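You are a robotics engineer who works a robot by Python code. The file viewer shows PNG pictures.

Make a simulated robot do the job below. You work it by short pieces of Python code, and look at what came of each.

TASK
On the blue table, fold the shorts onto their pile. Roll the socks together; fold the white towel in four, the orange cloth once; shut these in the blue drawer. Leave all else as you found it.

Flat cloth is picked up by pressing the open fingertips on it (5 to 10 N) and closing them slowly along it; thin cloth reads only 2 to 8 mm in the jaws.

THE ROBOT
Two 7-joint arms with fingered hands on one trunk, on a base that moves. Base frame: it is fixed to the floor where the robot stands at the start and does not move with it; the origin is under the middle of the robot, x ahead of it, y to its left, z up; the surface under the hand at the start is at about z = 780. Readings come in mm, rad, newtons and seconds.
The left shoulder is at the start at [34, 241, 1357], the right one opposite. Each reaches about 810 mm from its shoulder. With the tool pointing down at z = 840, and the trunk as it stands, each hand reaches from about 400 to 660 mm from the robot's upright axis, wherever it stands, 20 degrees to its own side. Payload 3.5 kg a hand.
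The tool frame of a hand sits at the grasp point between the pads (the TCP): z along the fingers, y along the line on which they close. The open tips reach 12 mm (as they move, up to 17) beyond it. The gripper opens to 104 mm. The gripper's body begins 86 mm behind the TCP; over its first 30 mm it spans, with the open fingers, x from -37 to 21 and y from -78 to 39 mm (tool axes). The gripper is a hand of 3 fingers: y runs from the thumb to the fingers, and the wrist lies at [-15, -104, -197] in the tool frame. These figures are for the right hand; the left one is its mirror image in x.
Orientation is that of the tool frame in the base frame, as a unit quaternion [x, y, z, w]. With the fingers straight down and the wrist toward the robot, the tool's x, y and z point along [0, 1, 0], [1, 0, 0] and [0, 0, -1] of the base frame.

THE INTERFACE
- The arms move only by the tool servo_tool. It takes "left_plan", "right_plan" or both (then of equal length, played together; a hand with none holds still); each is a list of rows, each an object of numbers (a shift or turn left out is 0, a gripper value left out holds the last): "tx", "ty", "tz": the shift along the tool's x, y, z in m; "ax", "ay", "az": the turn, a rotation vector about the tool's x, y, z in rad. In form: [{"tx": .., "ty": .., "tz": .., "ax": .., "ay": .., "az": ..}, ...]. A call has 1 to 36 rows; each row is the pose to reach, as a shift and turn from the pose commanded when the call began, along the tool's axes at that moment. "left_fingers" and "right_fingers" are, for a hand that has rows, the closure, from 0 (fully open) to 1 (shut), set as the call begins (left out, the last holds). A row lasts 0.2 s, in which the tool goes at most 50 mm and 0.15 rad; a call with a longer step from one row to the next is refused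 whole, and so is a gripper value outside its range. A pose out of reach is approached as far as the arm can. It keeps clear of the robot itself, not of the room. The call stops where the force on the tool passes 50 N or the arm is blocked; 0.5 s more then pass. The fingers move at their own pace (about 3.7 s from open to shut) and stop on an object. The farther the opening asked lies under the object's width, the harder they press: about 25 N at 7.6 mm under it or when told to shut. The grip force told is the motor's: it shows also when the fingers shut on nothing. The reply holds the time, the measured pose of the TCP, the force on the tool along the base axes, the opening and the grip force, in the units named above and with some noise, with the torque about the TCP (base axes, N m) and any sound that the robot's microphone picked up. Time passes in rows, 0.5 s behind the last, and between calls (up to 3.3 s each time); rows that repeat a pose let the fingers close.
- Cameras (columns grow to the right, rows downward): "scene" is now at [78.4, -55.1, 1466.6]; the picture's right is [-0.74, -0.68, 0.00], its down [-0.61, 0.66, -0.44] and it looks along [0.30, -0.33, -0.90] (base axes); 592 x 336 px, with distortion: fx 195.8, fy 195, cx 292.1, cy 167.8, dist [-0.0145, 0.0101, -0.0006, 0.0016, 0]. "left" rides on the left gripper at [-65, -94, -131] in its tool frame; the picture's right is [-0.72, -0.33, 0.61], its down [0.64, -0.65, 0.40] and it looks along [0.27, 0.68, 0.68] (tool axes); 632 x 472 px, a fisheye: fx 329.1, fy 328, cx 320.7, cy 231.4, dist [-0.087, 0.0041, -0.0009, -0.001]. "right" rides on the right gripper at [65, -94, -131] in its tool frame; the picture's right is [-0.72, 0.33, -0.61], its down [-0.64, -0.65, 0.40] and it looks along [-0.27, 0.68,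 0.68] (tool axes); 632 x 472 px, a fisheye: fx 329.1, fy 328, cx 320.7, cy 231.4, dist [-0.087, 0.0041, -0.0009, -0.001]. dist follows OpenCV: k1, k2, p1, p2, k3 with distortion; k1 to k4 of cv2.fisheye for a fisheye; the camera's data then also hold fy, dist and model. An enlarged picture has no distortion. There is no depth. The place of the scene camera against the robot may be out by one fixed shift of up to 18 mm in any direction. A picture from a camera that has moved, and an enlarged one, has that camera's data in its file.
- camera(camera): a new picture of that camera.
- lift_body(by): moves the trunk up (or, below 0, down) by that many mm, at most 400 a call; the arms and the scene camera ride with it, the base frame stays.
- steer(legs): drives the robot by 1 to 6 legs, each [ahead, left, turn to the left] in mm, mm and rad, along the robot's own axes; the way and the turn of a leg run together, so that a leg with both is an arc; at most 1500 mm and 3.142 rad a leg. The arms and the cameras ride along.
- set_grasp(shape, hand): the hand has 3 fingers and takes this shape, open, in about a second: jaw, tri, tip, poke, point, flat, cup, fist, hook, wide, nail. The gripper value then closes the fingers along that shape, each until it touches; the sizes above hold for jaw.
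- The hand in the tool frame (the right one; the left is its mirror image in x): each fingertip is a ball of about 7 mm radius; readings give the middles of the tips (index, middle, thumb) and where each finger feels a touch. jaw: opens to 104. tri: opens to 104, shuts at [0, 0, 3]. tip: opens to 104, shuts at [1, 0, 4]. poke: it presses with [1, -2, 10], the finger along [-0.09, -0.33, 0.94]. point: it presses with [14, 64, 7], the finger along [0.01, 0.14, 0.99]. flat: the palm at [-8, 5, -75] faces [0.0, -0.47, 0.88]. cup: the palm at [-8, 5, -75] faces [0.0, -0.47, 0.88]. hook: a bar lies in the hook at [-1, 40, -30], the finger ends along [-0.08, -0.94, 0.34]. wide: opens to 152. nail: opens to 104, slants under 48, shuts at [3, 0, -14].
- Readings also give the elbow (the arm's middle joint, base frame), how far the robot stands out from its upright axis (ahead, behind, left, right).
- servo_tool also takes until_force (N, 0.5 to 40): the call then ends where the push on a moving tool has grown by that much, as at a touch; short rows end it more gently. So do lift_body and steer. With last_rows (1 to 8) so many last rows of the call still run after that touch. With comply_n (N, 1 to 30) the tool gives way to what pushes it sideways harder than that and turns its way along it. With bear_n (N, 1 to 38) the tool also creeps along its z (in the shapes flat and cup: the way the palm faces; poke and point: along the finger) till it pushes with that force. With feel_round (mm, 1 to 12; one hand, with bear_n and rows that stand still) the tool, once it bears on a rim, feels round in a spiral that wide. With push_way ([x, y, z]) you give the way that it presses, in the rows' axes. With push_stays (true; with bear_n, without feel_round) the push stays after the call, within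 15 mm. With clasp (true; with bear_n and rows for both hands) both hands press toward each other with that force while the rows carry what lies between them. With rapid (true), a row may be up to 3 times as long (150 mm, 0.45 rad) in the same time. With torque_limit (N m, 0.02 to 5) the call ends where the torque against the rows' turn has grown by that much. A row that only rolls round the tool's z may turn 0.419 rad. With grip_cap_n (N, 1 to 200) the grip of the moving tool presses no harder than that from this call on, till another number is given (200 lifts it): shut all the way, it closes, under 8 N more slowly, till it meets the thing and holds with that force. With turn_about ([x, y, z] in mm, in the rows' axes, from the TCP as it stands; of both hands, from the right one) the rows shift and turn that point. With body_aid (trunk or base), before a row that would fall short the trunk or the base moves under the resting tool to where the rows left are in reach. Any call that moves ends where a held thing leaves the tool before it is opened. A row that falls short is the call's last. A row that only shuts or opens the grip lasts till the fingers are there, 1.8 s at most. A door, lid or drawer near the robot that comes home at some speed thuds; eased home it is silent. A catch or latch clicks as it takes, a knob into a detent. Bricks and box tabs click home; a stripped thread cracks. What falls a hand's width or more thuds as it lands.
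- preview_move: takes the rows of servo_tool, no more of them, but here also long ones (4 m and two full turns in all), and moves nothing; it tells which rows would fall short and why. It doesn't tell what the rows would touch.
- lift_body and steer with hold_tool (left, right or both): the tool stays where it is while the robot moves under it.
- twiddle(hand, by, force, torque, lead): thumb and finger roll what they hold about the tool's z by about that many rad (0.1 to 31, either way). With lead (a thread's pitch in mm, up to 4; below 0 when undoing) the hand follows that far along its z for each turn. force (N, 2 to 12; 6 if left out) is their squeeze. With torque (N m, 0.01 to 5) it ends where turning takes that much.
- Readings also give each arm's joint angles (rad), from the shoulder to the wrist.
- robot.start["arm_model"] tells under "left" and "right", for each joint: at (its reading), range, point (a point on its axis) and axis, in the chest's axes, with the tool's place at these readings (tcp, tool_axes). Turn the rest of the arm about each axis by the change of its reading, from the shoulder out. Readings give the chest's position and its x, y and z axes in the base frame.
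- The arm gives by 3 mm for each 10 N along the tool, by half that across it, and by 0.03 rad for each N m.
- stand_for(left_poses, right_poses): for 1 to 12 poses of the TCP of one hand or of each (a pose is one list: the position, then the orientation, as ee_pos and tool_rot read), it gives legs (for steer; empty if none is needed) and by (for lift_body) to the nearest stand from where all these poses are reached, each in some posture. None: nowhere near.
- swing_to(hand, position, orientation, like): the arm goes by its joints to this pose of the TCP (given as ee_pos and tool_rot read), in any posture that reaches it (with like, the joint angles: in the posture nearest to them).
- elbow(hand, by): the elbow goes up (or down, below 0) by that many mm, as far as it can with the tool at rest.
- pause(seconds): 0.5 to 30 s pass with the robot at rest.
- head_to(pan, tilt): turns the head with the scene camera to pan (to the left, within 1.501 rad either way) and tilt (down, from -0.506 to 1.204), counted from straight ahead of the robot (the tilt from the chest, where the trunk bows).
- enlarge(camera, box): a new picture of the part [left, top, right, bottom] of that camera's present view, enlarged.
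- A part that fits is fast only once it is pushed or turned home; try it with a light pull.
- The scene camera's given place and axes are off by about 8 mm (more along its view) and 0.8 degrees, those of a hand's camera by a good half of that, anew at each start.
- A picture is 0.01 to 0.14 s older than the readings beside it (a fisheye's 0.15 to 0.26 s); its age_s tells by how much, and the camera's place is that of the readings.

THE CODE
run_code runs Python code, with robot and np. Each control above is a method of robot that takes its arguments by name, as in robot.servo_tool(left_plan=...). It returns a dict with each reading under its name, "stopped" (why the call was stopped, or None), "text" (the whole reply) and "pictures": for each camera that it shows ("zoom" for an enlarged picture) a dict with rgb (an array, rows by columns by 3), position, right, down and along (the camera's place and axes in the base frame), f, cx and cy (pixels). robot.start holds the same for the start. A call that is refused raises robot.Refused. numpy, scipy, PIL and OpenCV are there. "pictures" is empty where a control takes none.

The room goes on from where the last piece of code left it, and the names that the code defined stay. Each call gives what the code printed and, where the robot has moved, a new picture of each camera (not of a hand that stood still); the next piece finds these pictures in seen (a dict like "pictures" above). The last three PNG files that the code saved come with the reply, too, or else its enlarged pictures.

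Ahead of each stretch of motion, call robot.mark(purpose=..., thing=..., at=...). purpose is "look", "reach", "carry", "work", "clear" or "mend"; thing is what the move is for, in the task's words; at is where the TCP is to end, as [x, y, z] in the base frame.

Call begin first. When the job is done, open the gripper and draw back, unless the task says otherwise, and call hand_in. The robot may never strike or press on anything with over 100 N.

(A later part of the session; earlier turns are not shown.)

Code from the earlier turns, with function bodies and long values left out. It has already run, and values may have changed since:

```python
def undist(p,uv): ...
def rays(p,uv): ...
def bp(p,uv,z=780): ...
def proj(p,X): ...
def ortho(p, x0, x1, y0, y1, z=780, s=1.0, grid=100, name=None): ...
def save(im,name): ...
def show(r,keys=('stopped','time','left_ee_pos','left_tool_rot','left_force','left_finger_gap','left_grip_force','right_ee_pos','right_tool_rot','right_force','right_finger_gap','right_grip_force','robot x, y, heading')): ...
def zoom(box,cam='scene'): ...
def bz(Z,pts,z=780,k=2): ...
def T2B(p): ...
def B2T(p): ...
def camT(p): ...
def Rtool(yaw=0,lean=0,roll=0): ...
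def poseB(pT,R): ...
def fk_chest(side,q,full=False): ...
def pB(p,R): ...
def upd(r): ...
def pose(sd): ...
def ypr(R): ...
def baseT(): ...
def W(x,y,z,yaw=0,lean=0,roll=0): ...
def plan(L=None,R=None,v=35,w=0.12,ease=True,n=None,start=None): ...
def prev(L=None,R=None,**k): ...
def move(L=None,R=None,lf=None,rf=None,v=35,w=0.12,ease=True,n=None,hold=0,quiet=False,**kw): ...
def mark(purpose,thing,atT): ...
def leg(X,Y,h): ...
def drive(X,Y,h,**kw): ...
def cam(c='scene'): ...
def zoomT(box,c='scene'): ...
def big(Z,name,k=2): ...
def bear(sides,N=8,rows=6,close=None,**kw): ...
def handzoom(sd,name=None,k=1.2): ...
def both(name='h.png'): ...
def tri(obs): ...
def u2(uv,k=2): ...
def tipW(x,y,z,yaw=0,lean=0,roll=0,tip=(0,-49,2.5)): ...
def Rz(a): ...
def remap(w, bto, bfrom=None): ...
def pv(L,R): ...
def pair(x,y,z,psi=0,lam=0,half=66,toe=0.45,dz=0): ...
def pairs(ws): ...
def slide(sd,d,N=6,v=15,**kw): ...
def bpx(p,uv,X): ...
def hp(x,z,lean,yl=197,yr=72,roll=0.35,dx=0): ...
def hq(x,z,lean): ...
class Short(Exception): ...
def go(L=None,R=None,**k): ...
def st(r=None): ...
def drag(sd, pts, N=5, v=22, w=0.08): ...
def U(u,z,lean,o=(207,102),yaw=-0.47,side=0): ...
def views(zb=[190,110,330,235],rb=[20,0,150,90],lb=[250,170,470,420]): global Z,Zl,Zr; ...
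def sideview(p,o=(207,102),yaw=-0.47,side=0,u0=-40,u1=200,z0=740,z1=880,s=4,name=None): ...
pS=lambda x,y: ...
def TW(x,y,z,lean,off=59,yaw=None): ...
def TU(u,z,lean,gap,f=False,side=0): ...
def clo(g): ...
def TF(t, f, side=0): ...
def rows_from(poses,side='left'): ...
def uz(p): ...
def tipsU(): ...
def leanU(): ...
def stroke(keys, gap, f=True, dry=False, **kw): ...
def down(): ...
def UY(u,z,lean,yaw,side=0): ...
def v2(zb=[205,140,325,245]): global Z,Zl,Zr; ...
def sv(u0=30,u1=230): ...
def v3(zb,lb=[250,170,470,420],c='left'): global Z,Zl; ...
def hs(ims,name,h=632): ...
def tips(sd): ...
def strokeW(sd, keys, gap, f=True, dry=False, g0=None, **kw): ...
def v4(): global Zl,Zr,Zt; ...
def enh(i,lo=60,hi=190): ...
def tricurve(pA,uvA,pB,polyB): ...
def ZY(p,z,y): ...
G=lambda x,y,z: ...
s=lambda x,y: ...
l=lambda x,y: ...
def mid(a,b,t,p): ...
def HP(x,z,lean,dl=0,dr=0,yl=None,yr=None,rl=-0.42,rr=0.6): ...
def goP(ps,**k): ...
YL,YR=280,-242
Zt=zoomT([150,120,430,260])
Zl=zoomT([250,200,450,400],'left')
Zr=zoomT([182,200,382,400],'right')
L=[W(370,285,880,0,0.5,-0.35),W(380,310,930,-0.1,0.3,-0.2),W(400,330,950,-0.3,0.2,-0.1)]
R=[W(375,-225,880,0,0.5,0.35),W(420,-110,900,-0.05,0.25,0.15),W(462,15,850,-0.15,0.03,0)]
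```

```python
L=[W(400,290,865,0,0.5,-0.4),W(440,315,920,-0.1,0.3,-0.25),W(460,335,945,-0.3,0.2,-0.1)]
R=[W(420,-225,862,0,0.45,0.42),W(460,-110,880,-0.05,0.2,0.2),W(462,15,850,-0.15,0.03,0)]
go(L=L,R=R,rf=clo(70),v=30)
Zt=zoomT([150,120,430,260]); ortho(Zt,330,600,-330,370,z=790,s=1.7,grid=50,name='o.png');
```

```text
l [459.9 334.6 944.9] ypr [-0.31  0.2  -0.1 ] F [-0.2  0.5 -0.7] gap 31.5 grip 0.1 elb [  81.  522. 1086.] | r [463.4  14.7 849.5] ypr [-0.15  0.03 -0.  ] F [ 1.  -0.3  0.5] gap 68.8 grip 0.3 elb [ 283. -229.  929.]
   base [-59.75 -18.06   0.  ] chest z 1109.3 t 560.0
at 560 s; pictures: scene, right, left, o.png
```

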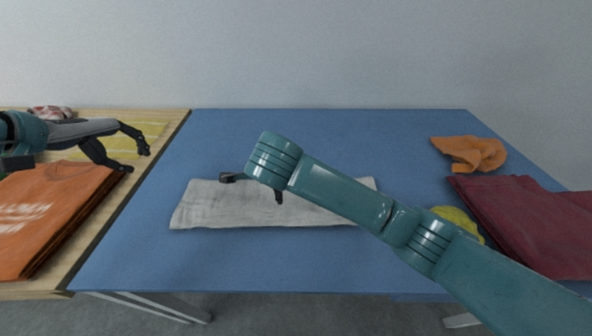

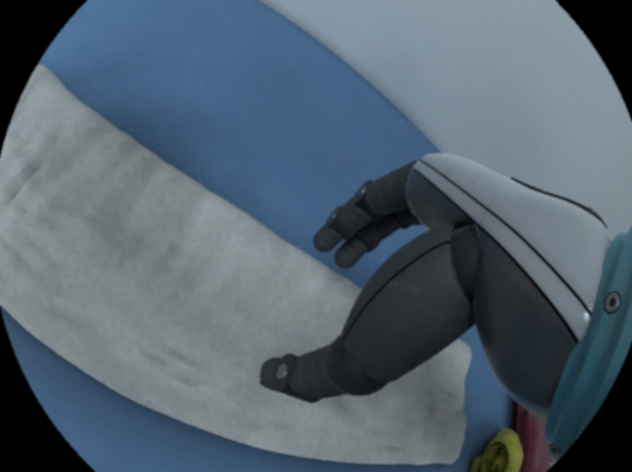

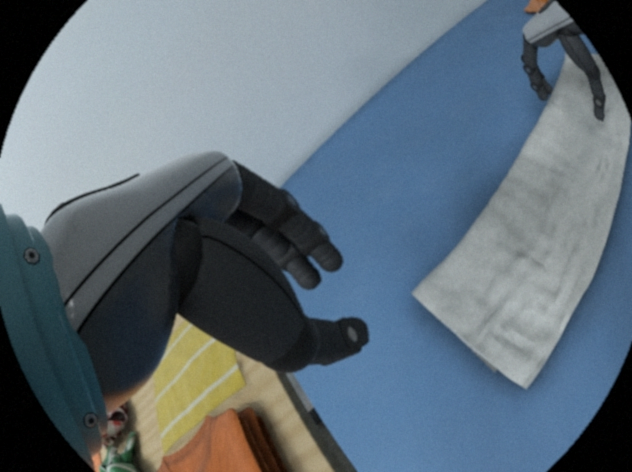

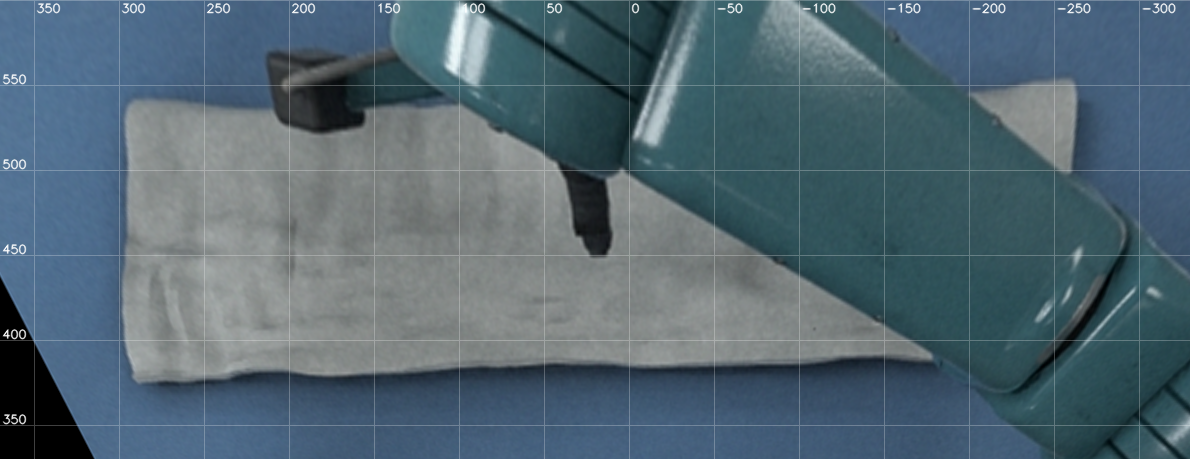

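```python
Zl=zoomT([400,270,580,410],'left'); Zr=zoomT([360,320,520,472],'right')
o1=ortho(Zl,350,570,200,330,z=786,s=3,grid=20); o2=ortho(Zr,350,570,-300,-170,z=786,s=3,grid=20)
hs([Zl,o1,o2],'b1.png',660)
```

```text
at 560 s; pictures: b1.png
```

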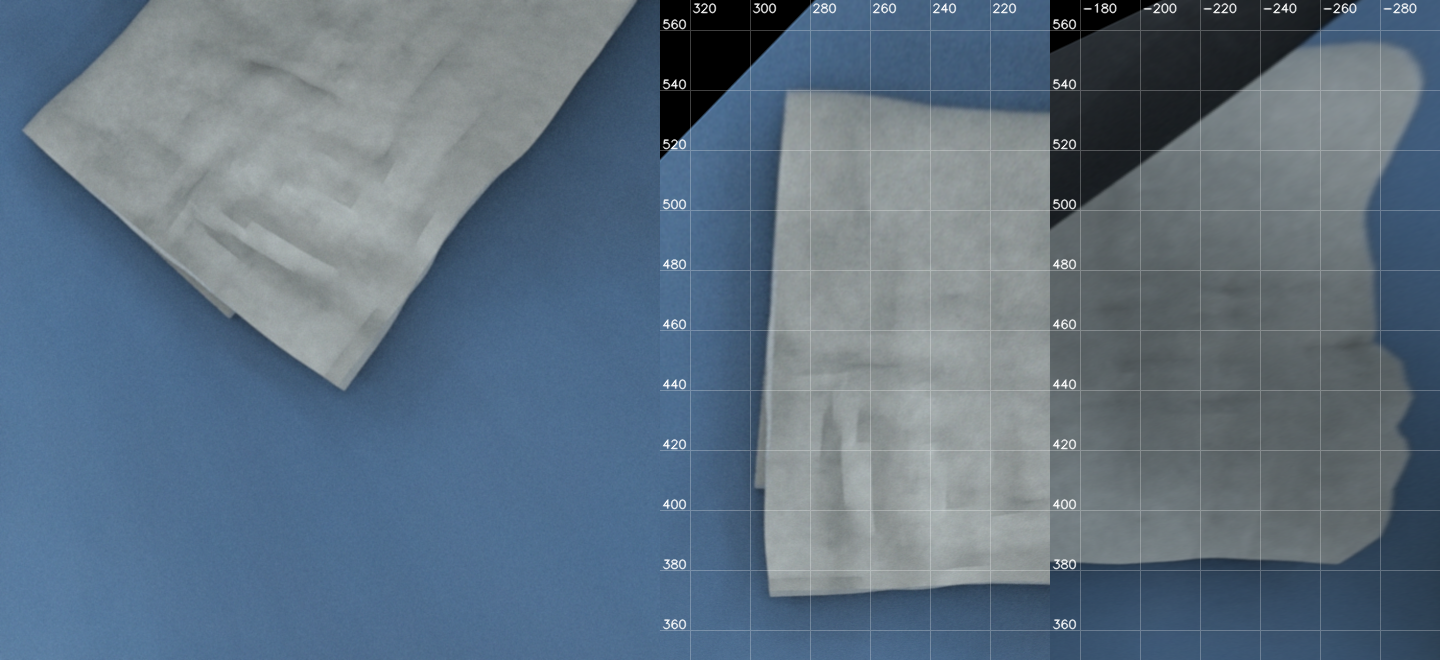

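```python
mark('mend','white towel',[297,15,800])
go(R=[W(460,15,806,-0.15,0.02)],v=16,quiet=True)
bear(['right'],5,rows=6,push_stays=True)
drive(-165,-18,0)
p,_=pose('right')
drag('right',[(p[0]-60,p[1],0.0)],N=5,v=14)
Zt=zoomT([110,170,470,300]); ortho(Zt,170,440,-330,370,z=786,s=1.7,grid=50,name='o.png');
```

```text
>> right_still pressing with: 5
l [459.7 334.6 944.9] ypr [-0.31  0.2  -0.1 ] F [ 0.   0.5 -0.8] gap 31.5 grip 0.1 elb [  81.  522. 1086.] | r [460.2  15.6 799. ] ypr [-0.15  0.02  0.  ] F [ 0.8 -0.4  3.1] gap 68.8 grip 0.1 elb [ 267. -236.  907.]
   base [-59.75 -18.06   0.  ] chest z 1109.3 t 562.7
l [356.  331.8 944.7] ypr [-0.31  0.2  -0.1 ] F [ 0.5  0.6 -0.9] gap 31.5 grip 0.1 elb [ -22.  521. 1086.] | r [354.7  12.8 799. ] ypr [-0.16  0.02  0.  ] F [1.6 0.7 3.9] gap 41.0 grip 0.4 elb [ 160. -238.  907.]
   base [-160.3   -19.38   -0.  ] chest z 1109.3 t 569.1
l [355.9 331.6 944.7] ypr [-0.31  0.2  -0.1 ] F [ 0.4  0.8 -0.7] gap 31.5 grip 0.1 elb [ -22.  521. 1086.] | r [295.3  12.8 798.3] ypr [-0.16  0.02  0.  ] F [2.7 0.5 5.8] gap 40.3 grip 0.6 elb [ 141. -241.  886.]
   base [-160.3   -19.38   -0.  ] chest z 1109.3 t 571.1
at 571 s; pictures: scene, right, left, o.png
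```

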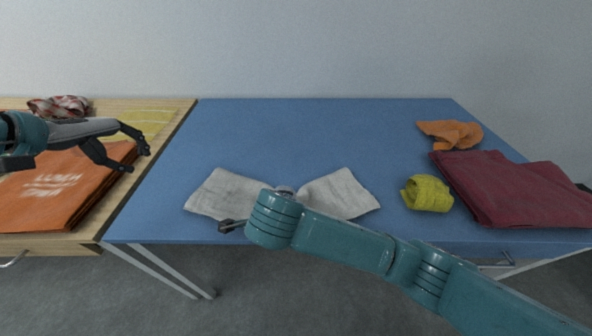

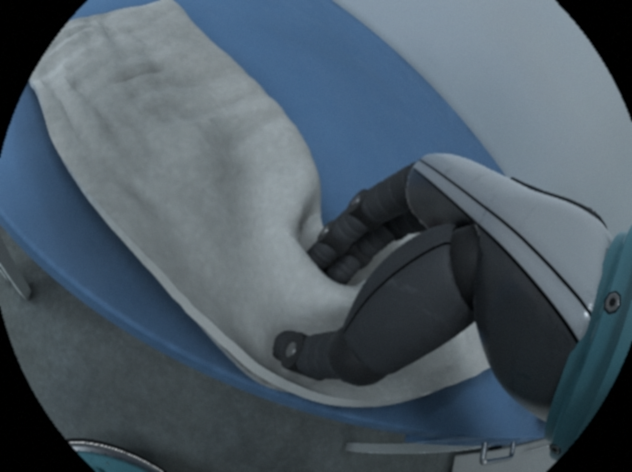

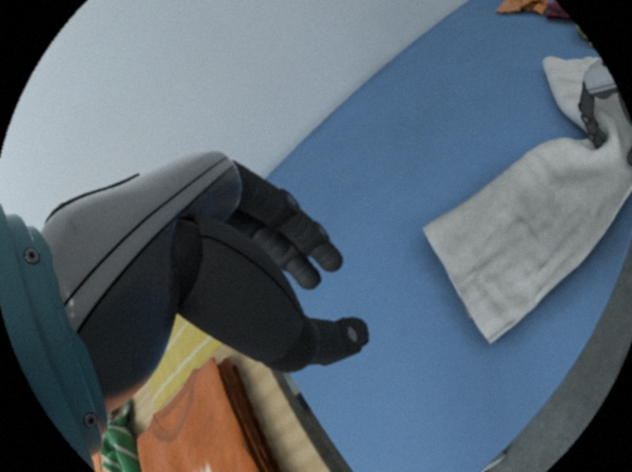

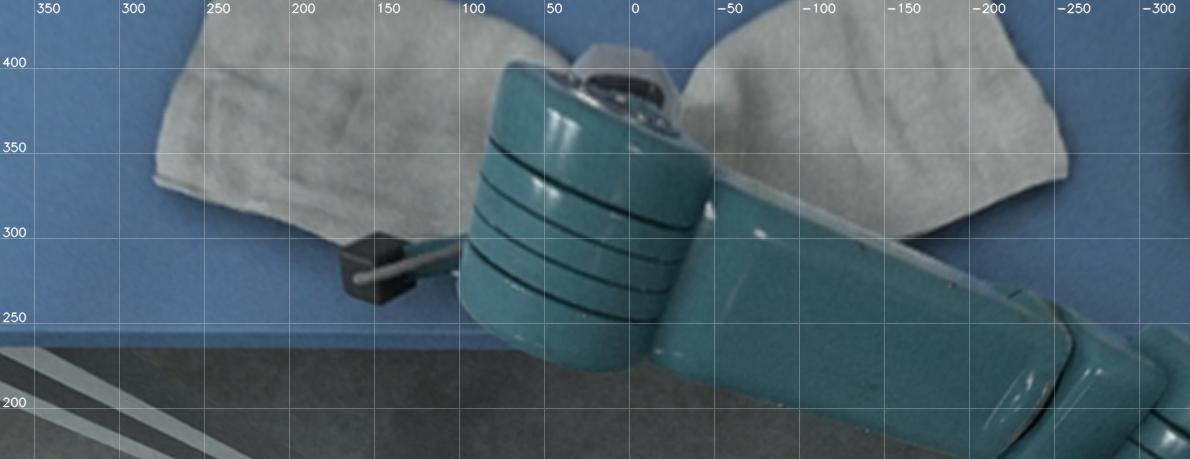

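```python
Zl=zoomT([410,200,580,360],'left'); Za=zoomT([175,155,255,235]); Zb=zoomT([310,155,390,235])
hs([Zl,Za,Zb],'b1.png',450)
Zt=zoomT([150,140,420,280]); ortho(Zt,230,520,-330,370,z=788,s=1.7,grid=50,name='o.png');
```

```text
at 571 s; pictures: o.png
```

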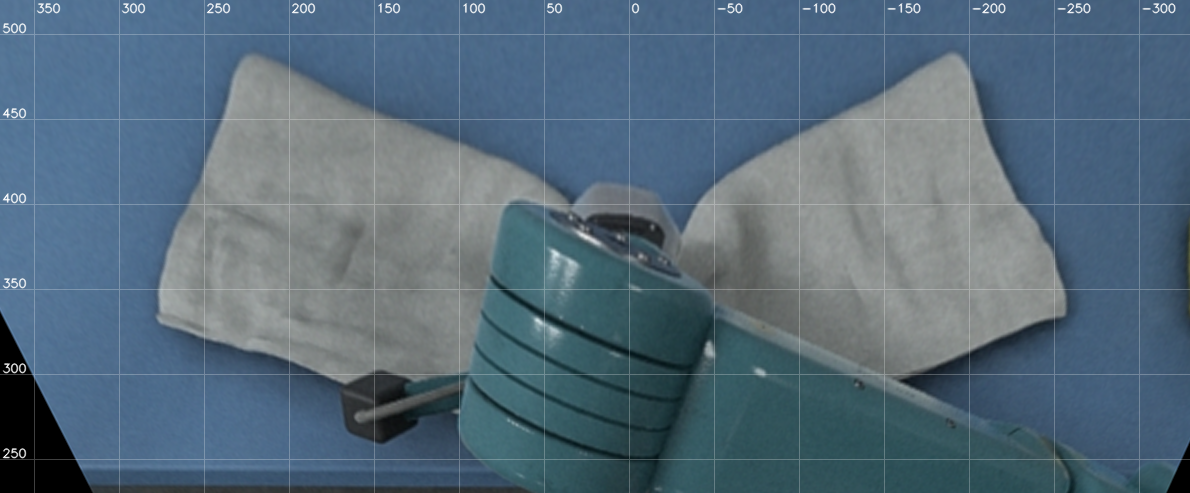

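```python
Zl=zoomT([440,270,550,360],'left'); Za=zoomT([175,185,225,230]); Zb=zoomT([340,180,390,230])
hs([Zl,Za,Zb],'b1.png',450)
Zr=zoomT([20,0,330,400],'right'); save(Zr['rgb'],'r.png')
```

```text
at 571 s; pictures: r.png
```

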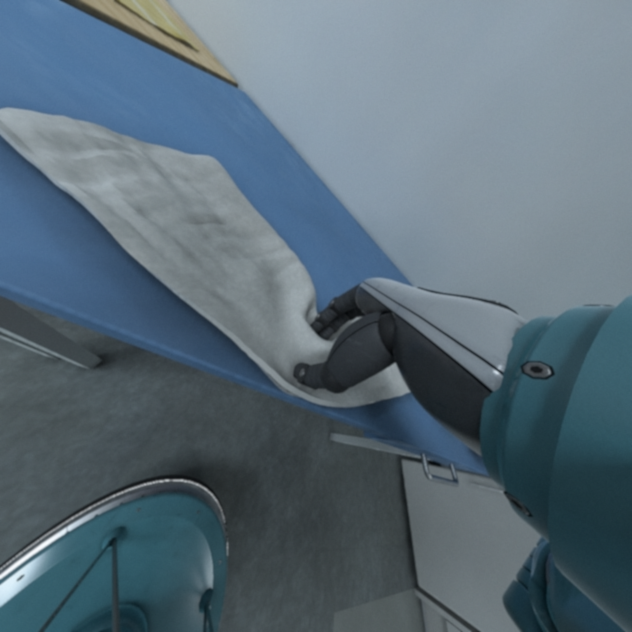

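```python
hs([Zl,Za],'e1.png',500); hs([Zb,zoomT([20,20,160,260],'right')],'e2.png',500)
```

```text
at 571 s; pictures: e1.png, e2.png
```

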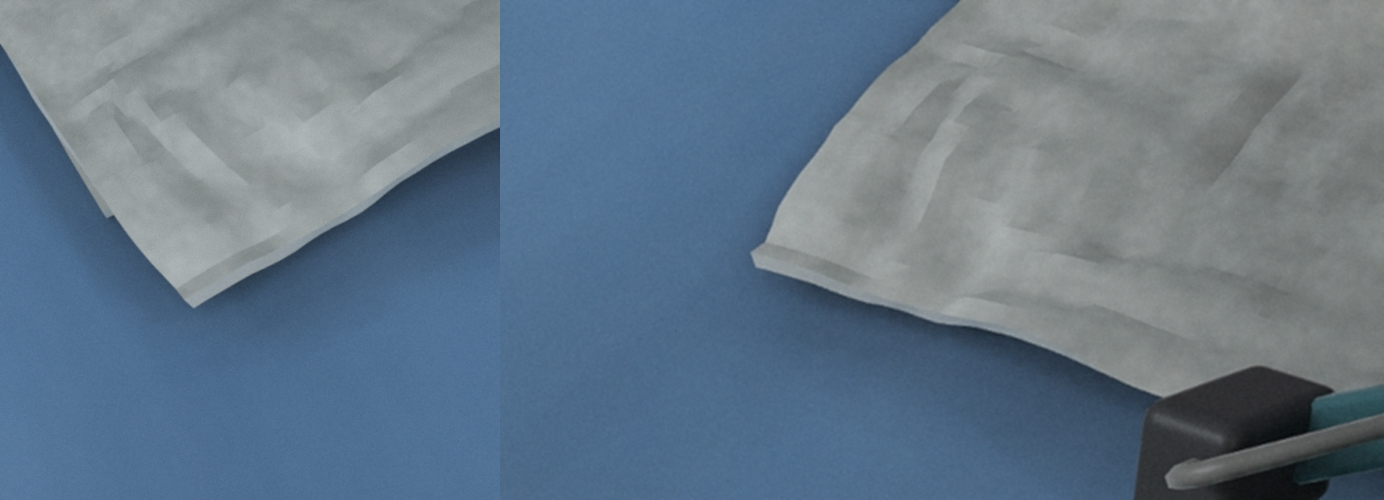

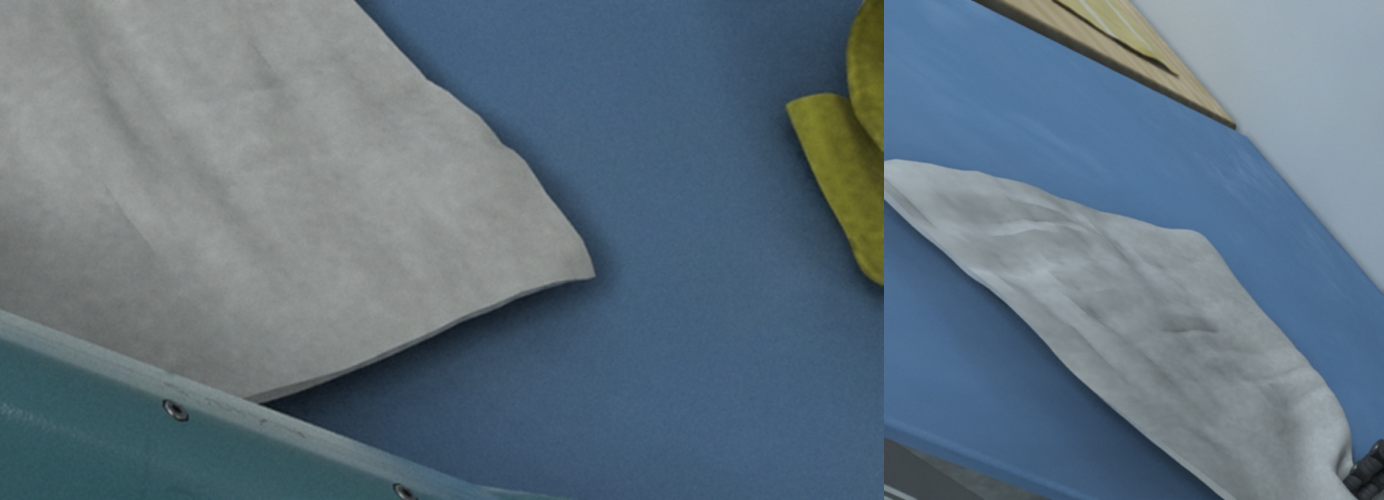

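```python
def FW(x,y,z,yaw,lean,roll=0,gap=45): return tipW(x,y,z,yaw,lean,roll,tip=(0,gap/2+7,3.7))
mark('mend','white towel',[340,-195,800])
L=[FW(385,300,915,-0.32,0.1),FW(375,245,860,-0.34,-0.06),FW(371,218,803,-0.34,-0.12)]
R=[W(300,10,845,-0.1,0.0),FW(360,-130,862,0.3,-0.08),FW(368,-185,803,0.41,-0.12)]
go(L=L,R=R,lf=clo(45),rf=clo(48),v=24)
bear(['left','right'],4,rows=6)
Zt=zoomT([150,140,420,280]); ortho(Zt,200,520,-330,370,z=788,s=1.7,grid=50,name='o.png');
```

```text
l [343.9 227.7 810.1] ypr [-0.34 -0.12 -0.  ] F [-0.7 -0.2  0.3] gap 44.5 grip 0.0 elb [ 73. 461. 984.] | r [ 341.2 -196.5  808.5] ypr [ 0.41 -0.12  0.  ] F [1.  0.1 0.7] gap 47.1 grip 0.1 elb [ 110. -465.  974.]
   base [-160.3   -19.38   -0.  ] chest z 1109.8 t 574.4
l [343.3 227.8 802.5] ypr [-0.34 -0.12 -0.  ] F [-0.5  0.   2.5] gap 44.5 grip 0.0 elb [ 71. 461. 981.] | r [ 340.8 -196.6  803.2] ypr [ 0.41 -0.12  0.  ] F [1.5 0.3 1.8] gap 47.1 grip 0.0 elb [ 108. -466.  972.]
   base [-160.3   -19.38   -0.  ] chest z 1109.8 t 576.1
at 576 s; pictures: scene, right, left, o.png
```

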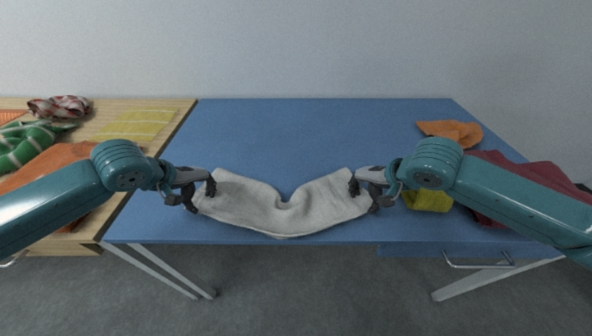

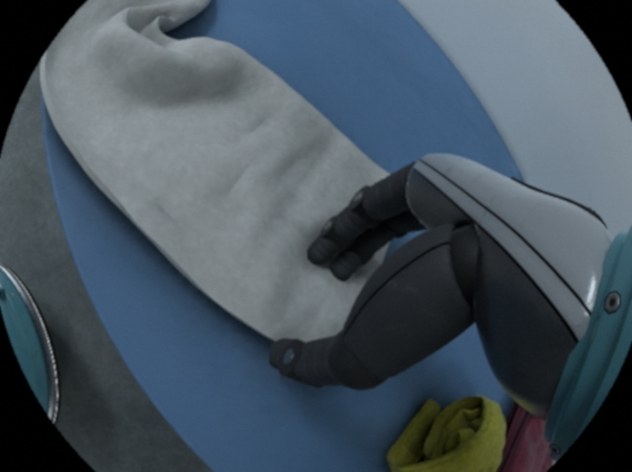

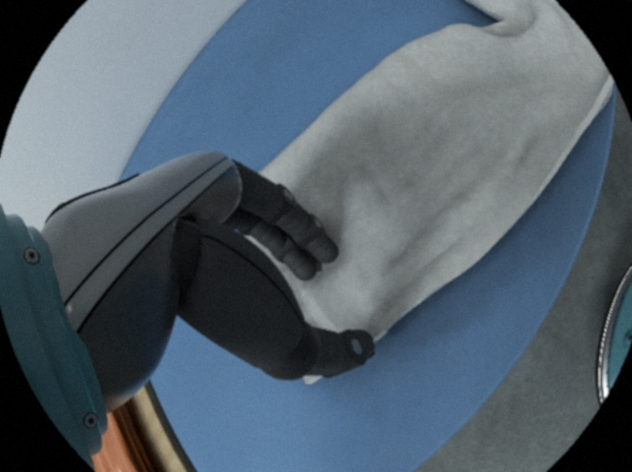

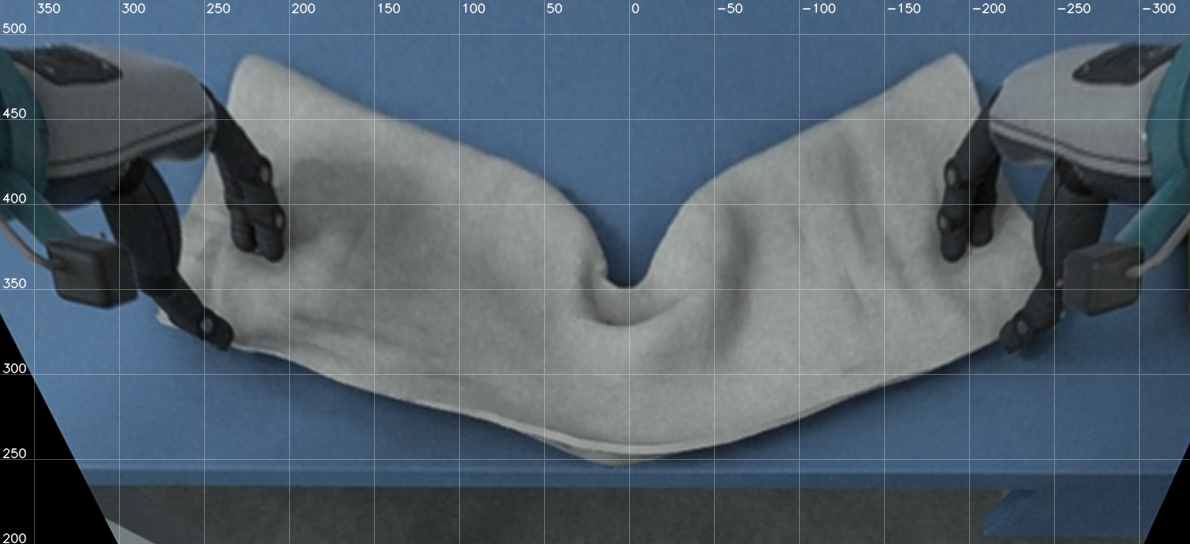

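```python
zl=tips('left')[1][2]; zr=tips('right')[1][2]; print(tips('left'),tips('right'))
L=[FW(350,227,zl,-0.28,-0.12),FW(312,241,zl,-0.15,-0.12),FW(268,251,zl,0.0,-0.12)]
R=[FW(350,-194,zr,0.34,-0.12,gap=47),FW(315,-208,zr,0.18,-0.12,gap=47),FW(273,-217,zr,0.0,-0.12,gap=47)]
go(L=L,R=R,v=10,bear_n=4)
Zt=zoomT([130,170,440,290]); ortho(Zt,170,440,-330,370,z=788,s=1.7,grid=50,name='o.png')
Zl=zoomT([250,200,480,440],'left'); Zr=zoomT([152,200,382,440],'right'); hs([Zl,Zr],'e1.png',600)
```

```text
(array([314.13811027, 237.97403614, 802.71590917]), array([370.09643931, 218.24538581, 794.81855097])) (array([ 311.10810045, -209.49774193,  803.74070271]), array([ 368.38426896, -184.58735742,  795.88031056]))
l [238.6 250.9 802.7] ypr [ 0.01 -0.12  0.  ] F [ 0.8 -0.1  1.9] gap 45.6 grip 0.0 elb [   6.  500. 1009.] | r [ 242.8 -217.5  803.3] ypr [ 0.   -0.12 -0.  ] F [2.3 0.5 1.6] gap 47.5 grip 0.1 elb [  65. -489.  961.]
   base [-160.3   -19.38   -0.  ] chest z 1109.8 t 579.3
at 579 s; pictures: scene, right, left, o.png, e1.png
```

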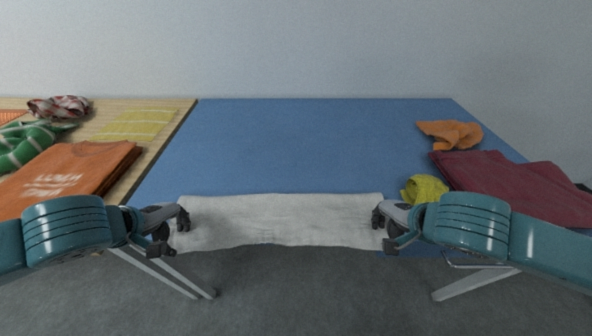

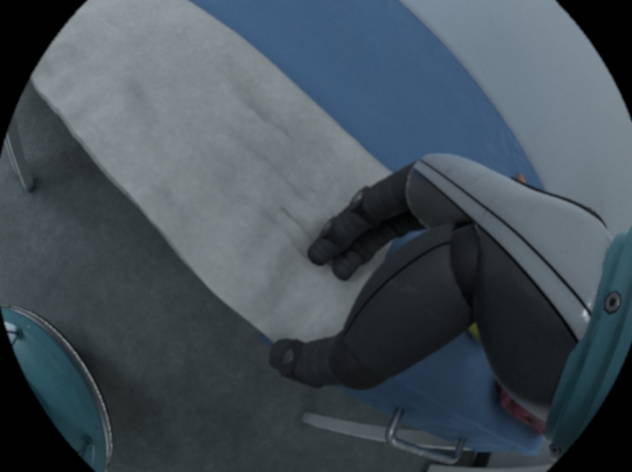

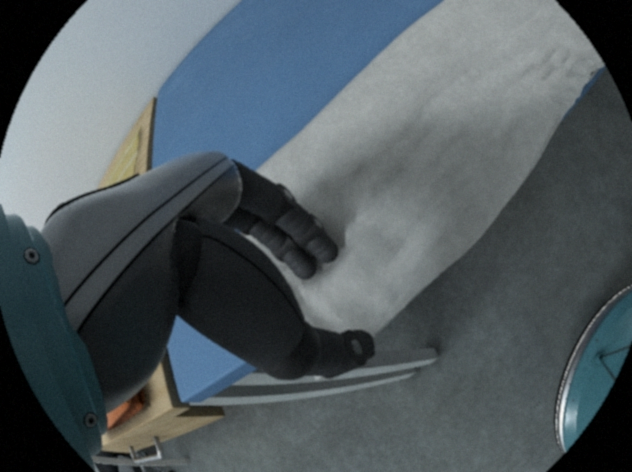

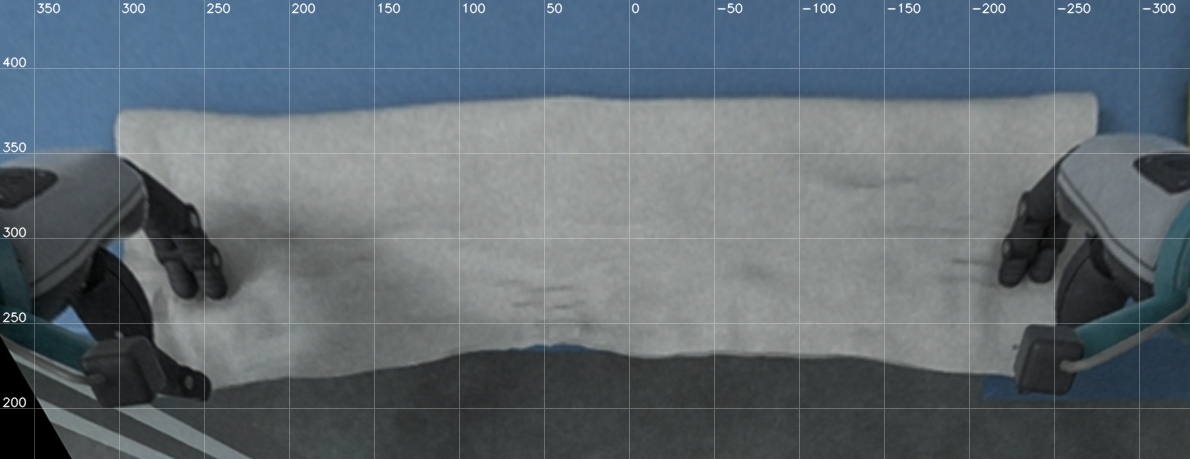

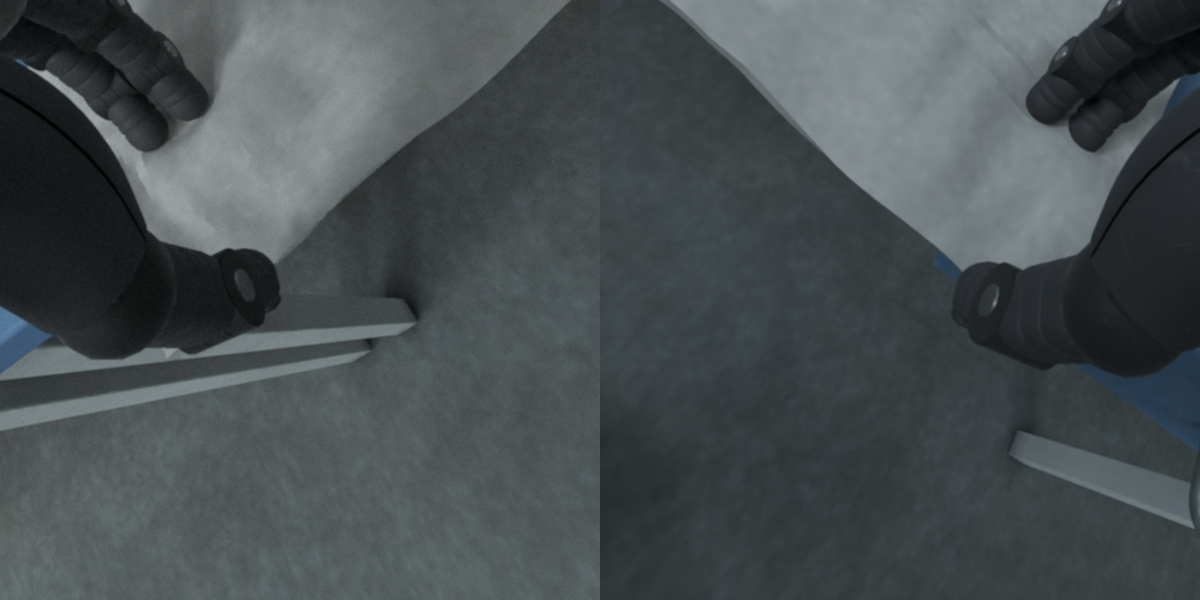

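```python
def TWs(x,y,z,yaw,lean,roll=0,gap=45): return tipW(x,y,z,yaw,lean,roll,tip=(0,-gap/2-7.7,2.6))
mark('mend','white towel',[224,272,790])
L=[TWs(196,262,814,0,0.02,-0.25),TWs(186,270,782,0,0.62,-0.42),TWs(200,272,764,0,1.0,-0.38),TWs(218,272,763,0,1.15,-0.35)]
R=[TWs(202,-228,814,0,0.02,0.25),TWs(194,-236,782,0,0.62,0.42),TWs(206,-238,764,0,1.0,0.38),TWs(222,-238,763,0,1.15,0.35)]
go(L=L,R=R,v=14,w=0.12)
Zl=zoomT([250,180,480,420],'left'); Zr=zoomT([152,180,382,420],'right'); hs([Zl,Zr],'e1.png',600)
```

```text
Traceback (most recent call last):
  File "code167", line 5, in <module>
    go(L=L,R=R,v=14,w=0.12)
    ~~^^^^^^^^^^^^^^^^^^^^^
  File "code74", line 7, in go
    raise Short(' | '.join(l for l in r['text'].split('\n') if 'fingertips' not in l))
Short: right hand would fall short: row 3, 4, 5, 6, 7, 8, 9, 10, 11, 12, 13, 14, 15 (row 3: joint 4 at its end (1 is at the shoulder); short by 7.0 mm and 0.105 rad; another posture of the arm reaches the last pose; with body_aid the robot looks for a place from which the rows are in reach)
at 579 s; pictures: scene
```

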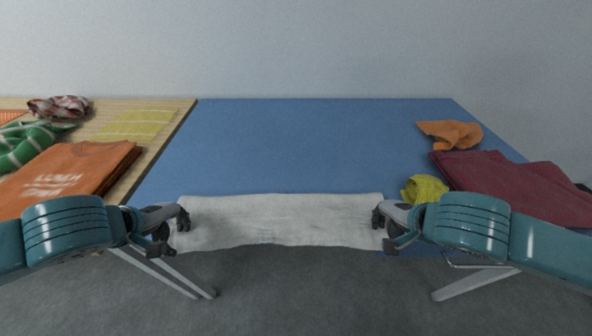

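```python
L=[TWs(210,258,812,0,-0.08,-0.3),TWs(194,266,806,0,0.2,-0.5),TWs(186,270,782,0,0.65,-0.5),TWs(200,272,764,0,1.0,-0.42),TWs(218,272,763,0,1.15,-0.38)]
R=[TWs(214,-228,812,0,-0.08,0.4),TWs(200,-234,806,0,0.2,0.7),TWs(194,-237,782,0,0.65,0.68),TWs(206,-238,764,0,1.0,0.52),TWs(222,-238,763,0,1.15,0.42)]
go(L=L,R=R,v=14,w=0.12)
Zl=zoomT([250,180,480,420],'left'); Zr=zoomT([152,180,382,420],'right'); hs([Zl,Zr],'e1.png',600)
```

```text
l [228.1 272.6 791.3] ypr [-0.01  1.16 -0.37] F [ 2.3  2.1 -2.6] gap 44.8 grip 0.0 elb [ -13.  503. 1006.] | r [ 232.5 -239.1  791. ] ypr [-0.    1.15  0.42] F [-1.1  0.4  2.7] gap 47.9 grip 0.0 elb [ -99. -511.  940.]
   base [-160.3   -19.38   -0.  ] chest z 1110.2 t 583.5
at 584 s; pictures: scene, right, left, e1.png
```

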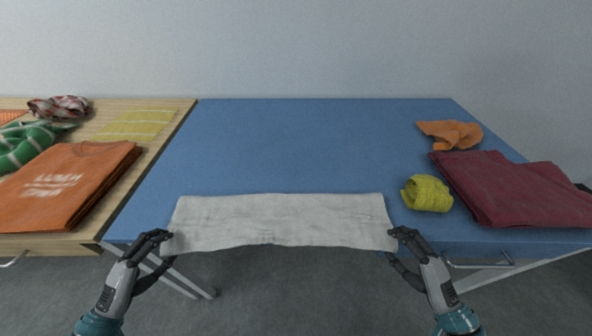

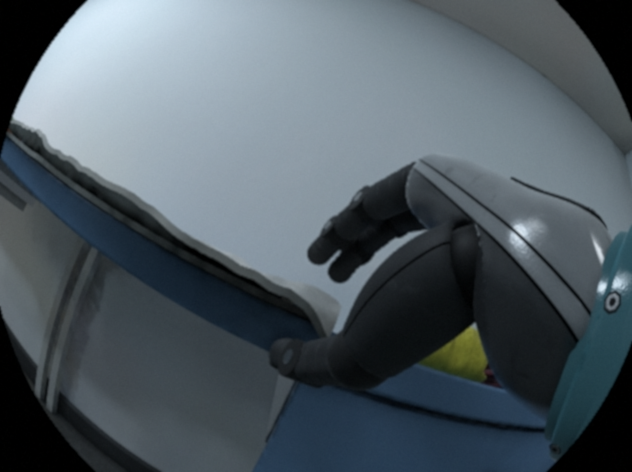

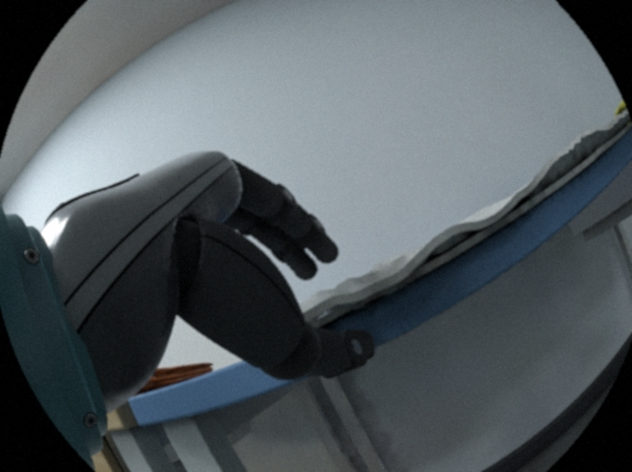

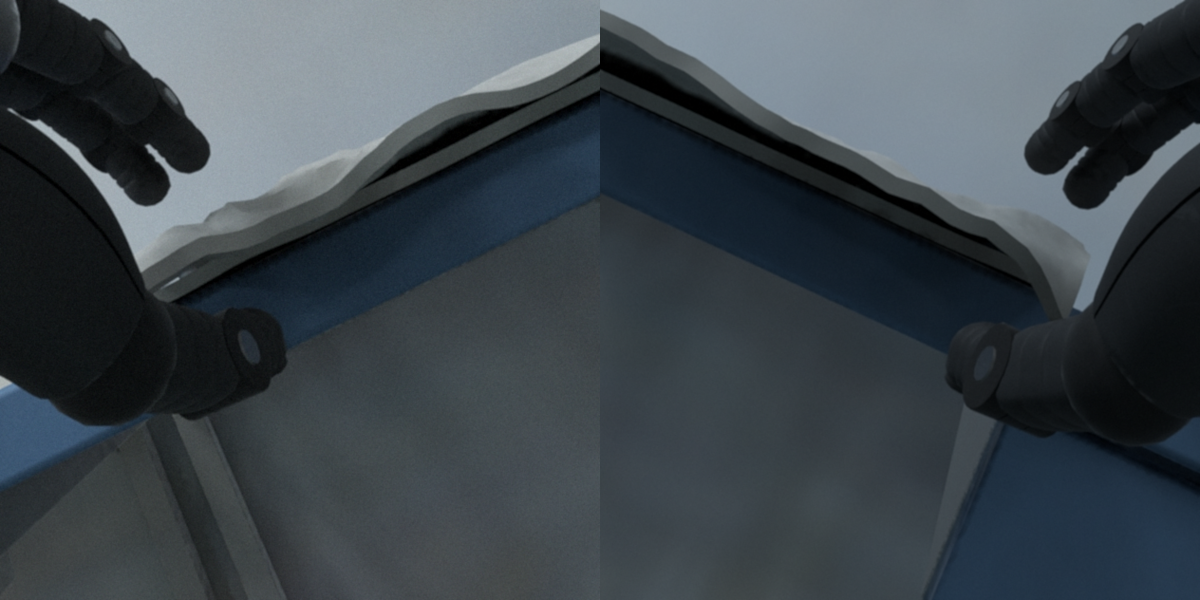

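```python
go(L=[W(223,273,792,0,1.16,-0.37)],R=[W(227,-240,792,0,1.15,0.42)],n=6,ease=False,hold=3,lf=1.0,rf=1.0,quiet=True)
go(L=[W(232,274,815,0,1.05,-0.4),W(252,274,835,0,0.92,-0.42)],R=[W(235,-241,815,0,1.05,0.48),W(254,-241,835,0,0.92,0.55)],v=12)
Zl=zoomT([250,200,480,440],'left'); Zr=zoomT([152,200,382,440],'right'); hs([Zl,Zr],'e1.png',600)
Zt=zoomT([130,170,440,290]); ortho(Zt,170,440,-330,370,z=784,s=1.7,grid=50,name='o.png');
```

```text
l [252.1 273.7 835.1] ypr [ 0.01  0.92 -0.42] F [ 1.9  2.1 -2.8] gap 0.0 grip 25.3 elb [ -47.  522. 1069.] | r [ 253.5 -240.5  834.6] ypr [0.   0.92 0.54] F [-0.5  0.4  2.2] gap 0.0 grip 25.2 elb [ -74. -544. 1005.]
   base [-160.3   -19.38   -0.  ] chest z 1110.2 t 588.1
at 588 s; pictures: scene, right, left, e1.png, o.png
```

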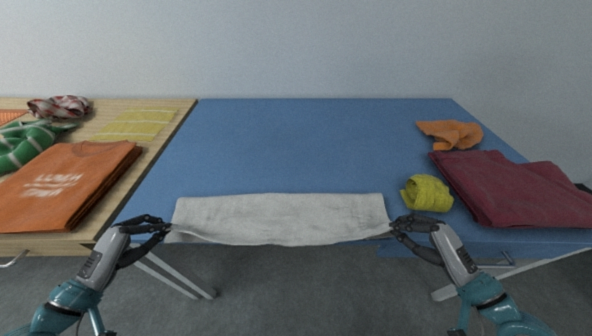

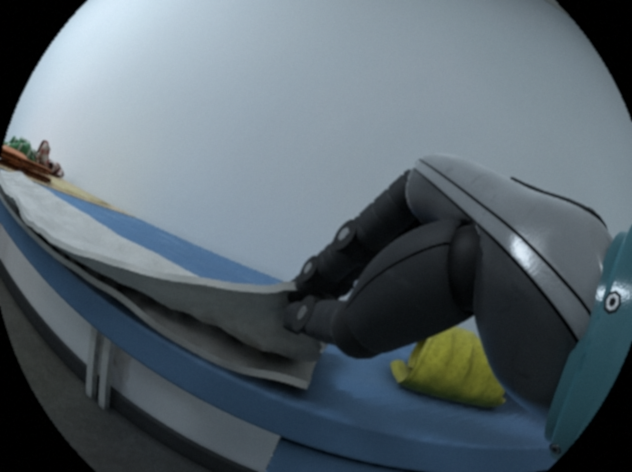

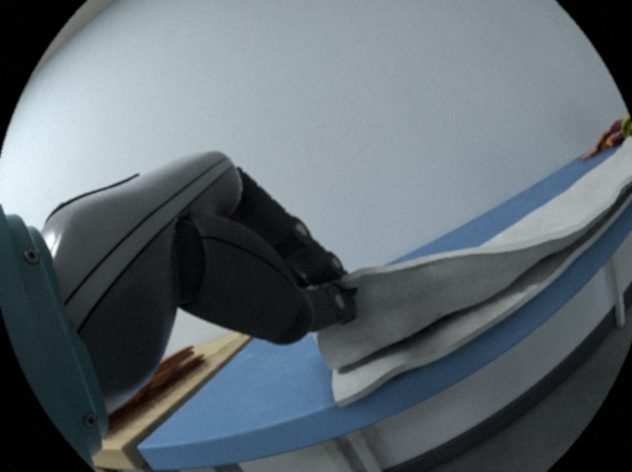

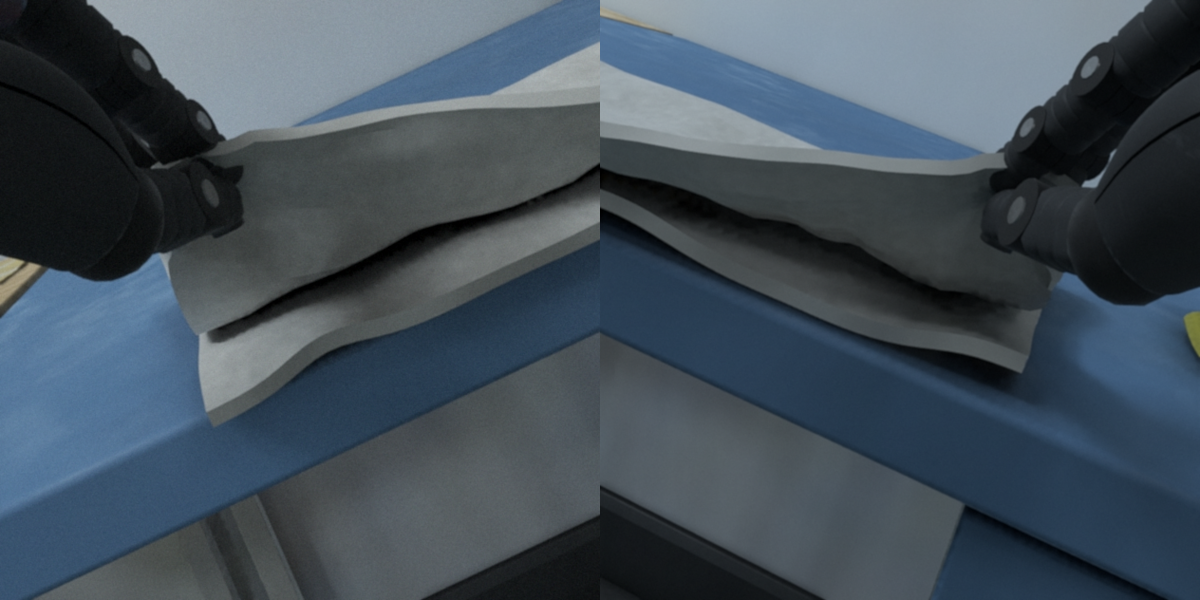

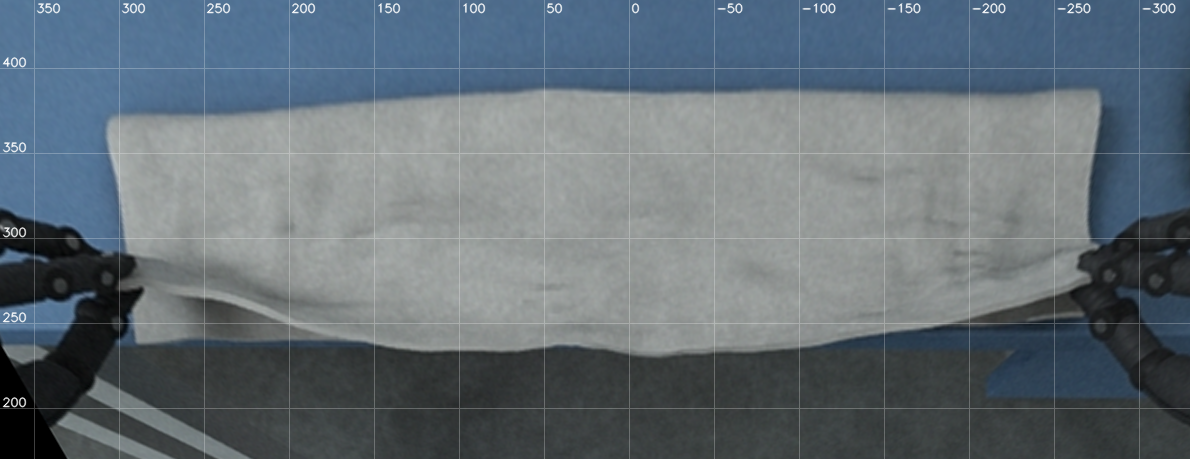

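```python
YL,YR=277,-243
goP([HP(296,886,0.5,rl=-0.45,rr=0.66),HP(348,922,0.22,dr=4,rl=-0.45,rr=0.64)],v=20,w=0.11,quiet=True)
goP([HP(302,882,0.5,dr=5,rl=-0.45,rr=0.66),HP(270,843,0.78,dr=6,rl=-0.45,rr=0.62),HP(255,816,0.9,dr=6,rl=-0.42,rr=0.55),HP(250,804,0.92,dr=6,rl=-0.42,rr=0.52)],v=16,w=0.11)
Zl=zoomT([250,200,480,440],'left'); Zr=zoomT([152,200,382,440],'right'); hs([Zl,Zr],'e1.png',600)
Zt=zoomT([130,170,440,290]); ortho(Zt,170,440,-330,370,z=788,s=1.7,grid=50,name='o.png');
```

```text
l [250.3 276.9 804. ] ypr [ 0.    0.92 -0.42] F [ 2.5  2.  -2.1] gap 0.0 grip 25.2 elb [ -41.  518. 1047.] | r [ 255.5 -242.6  804.2] ypr [-0.01  0.91  0.53] F [0.1 0.  3. ] gap 0.0 grip 24.7 elb [-214. -327.  849.]
   base [-160.3   -19.38   -0.  ] chest z 1110.1 t 594.2
at 594 s; pictures: scene, right, left, e1.png, o.png
```

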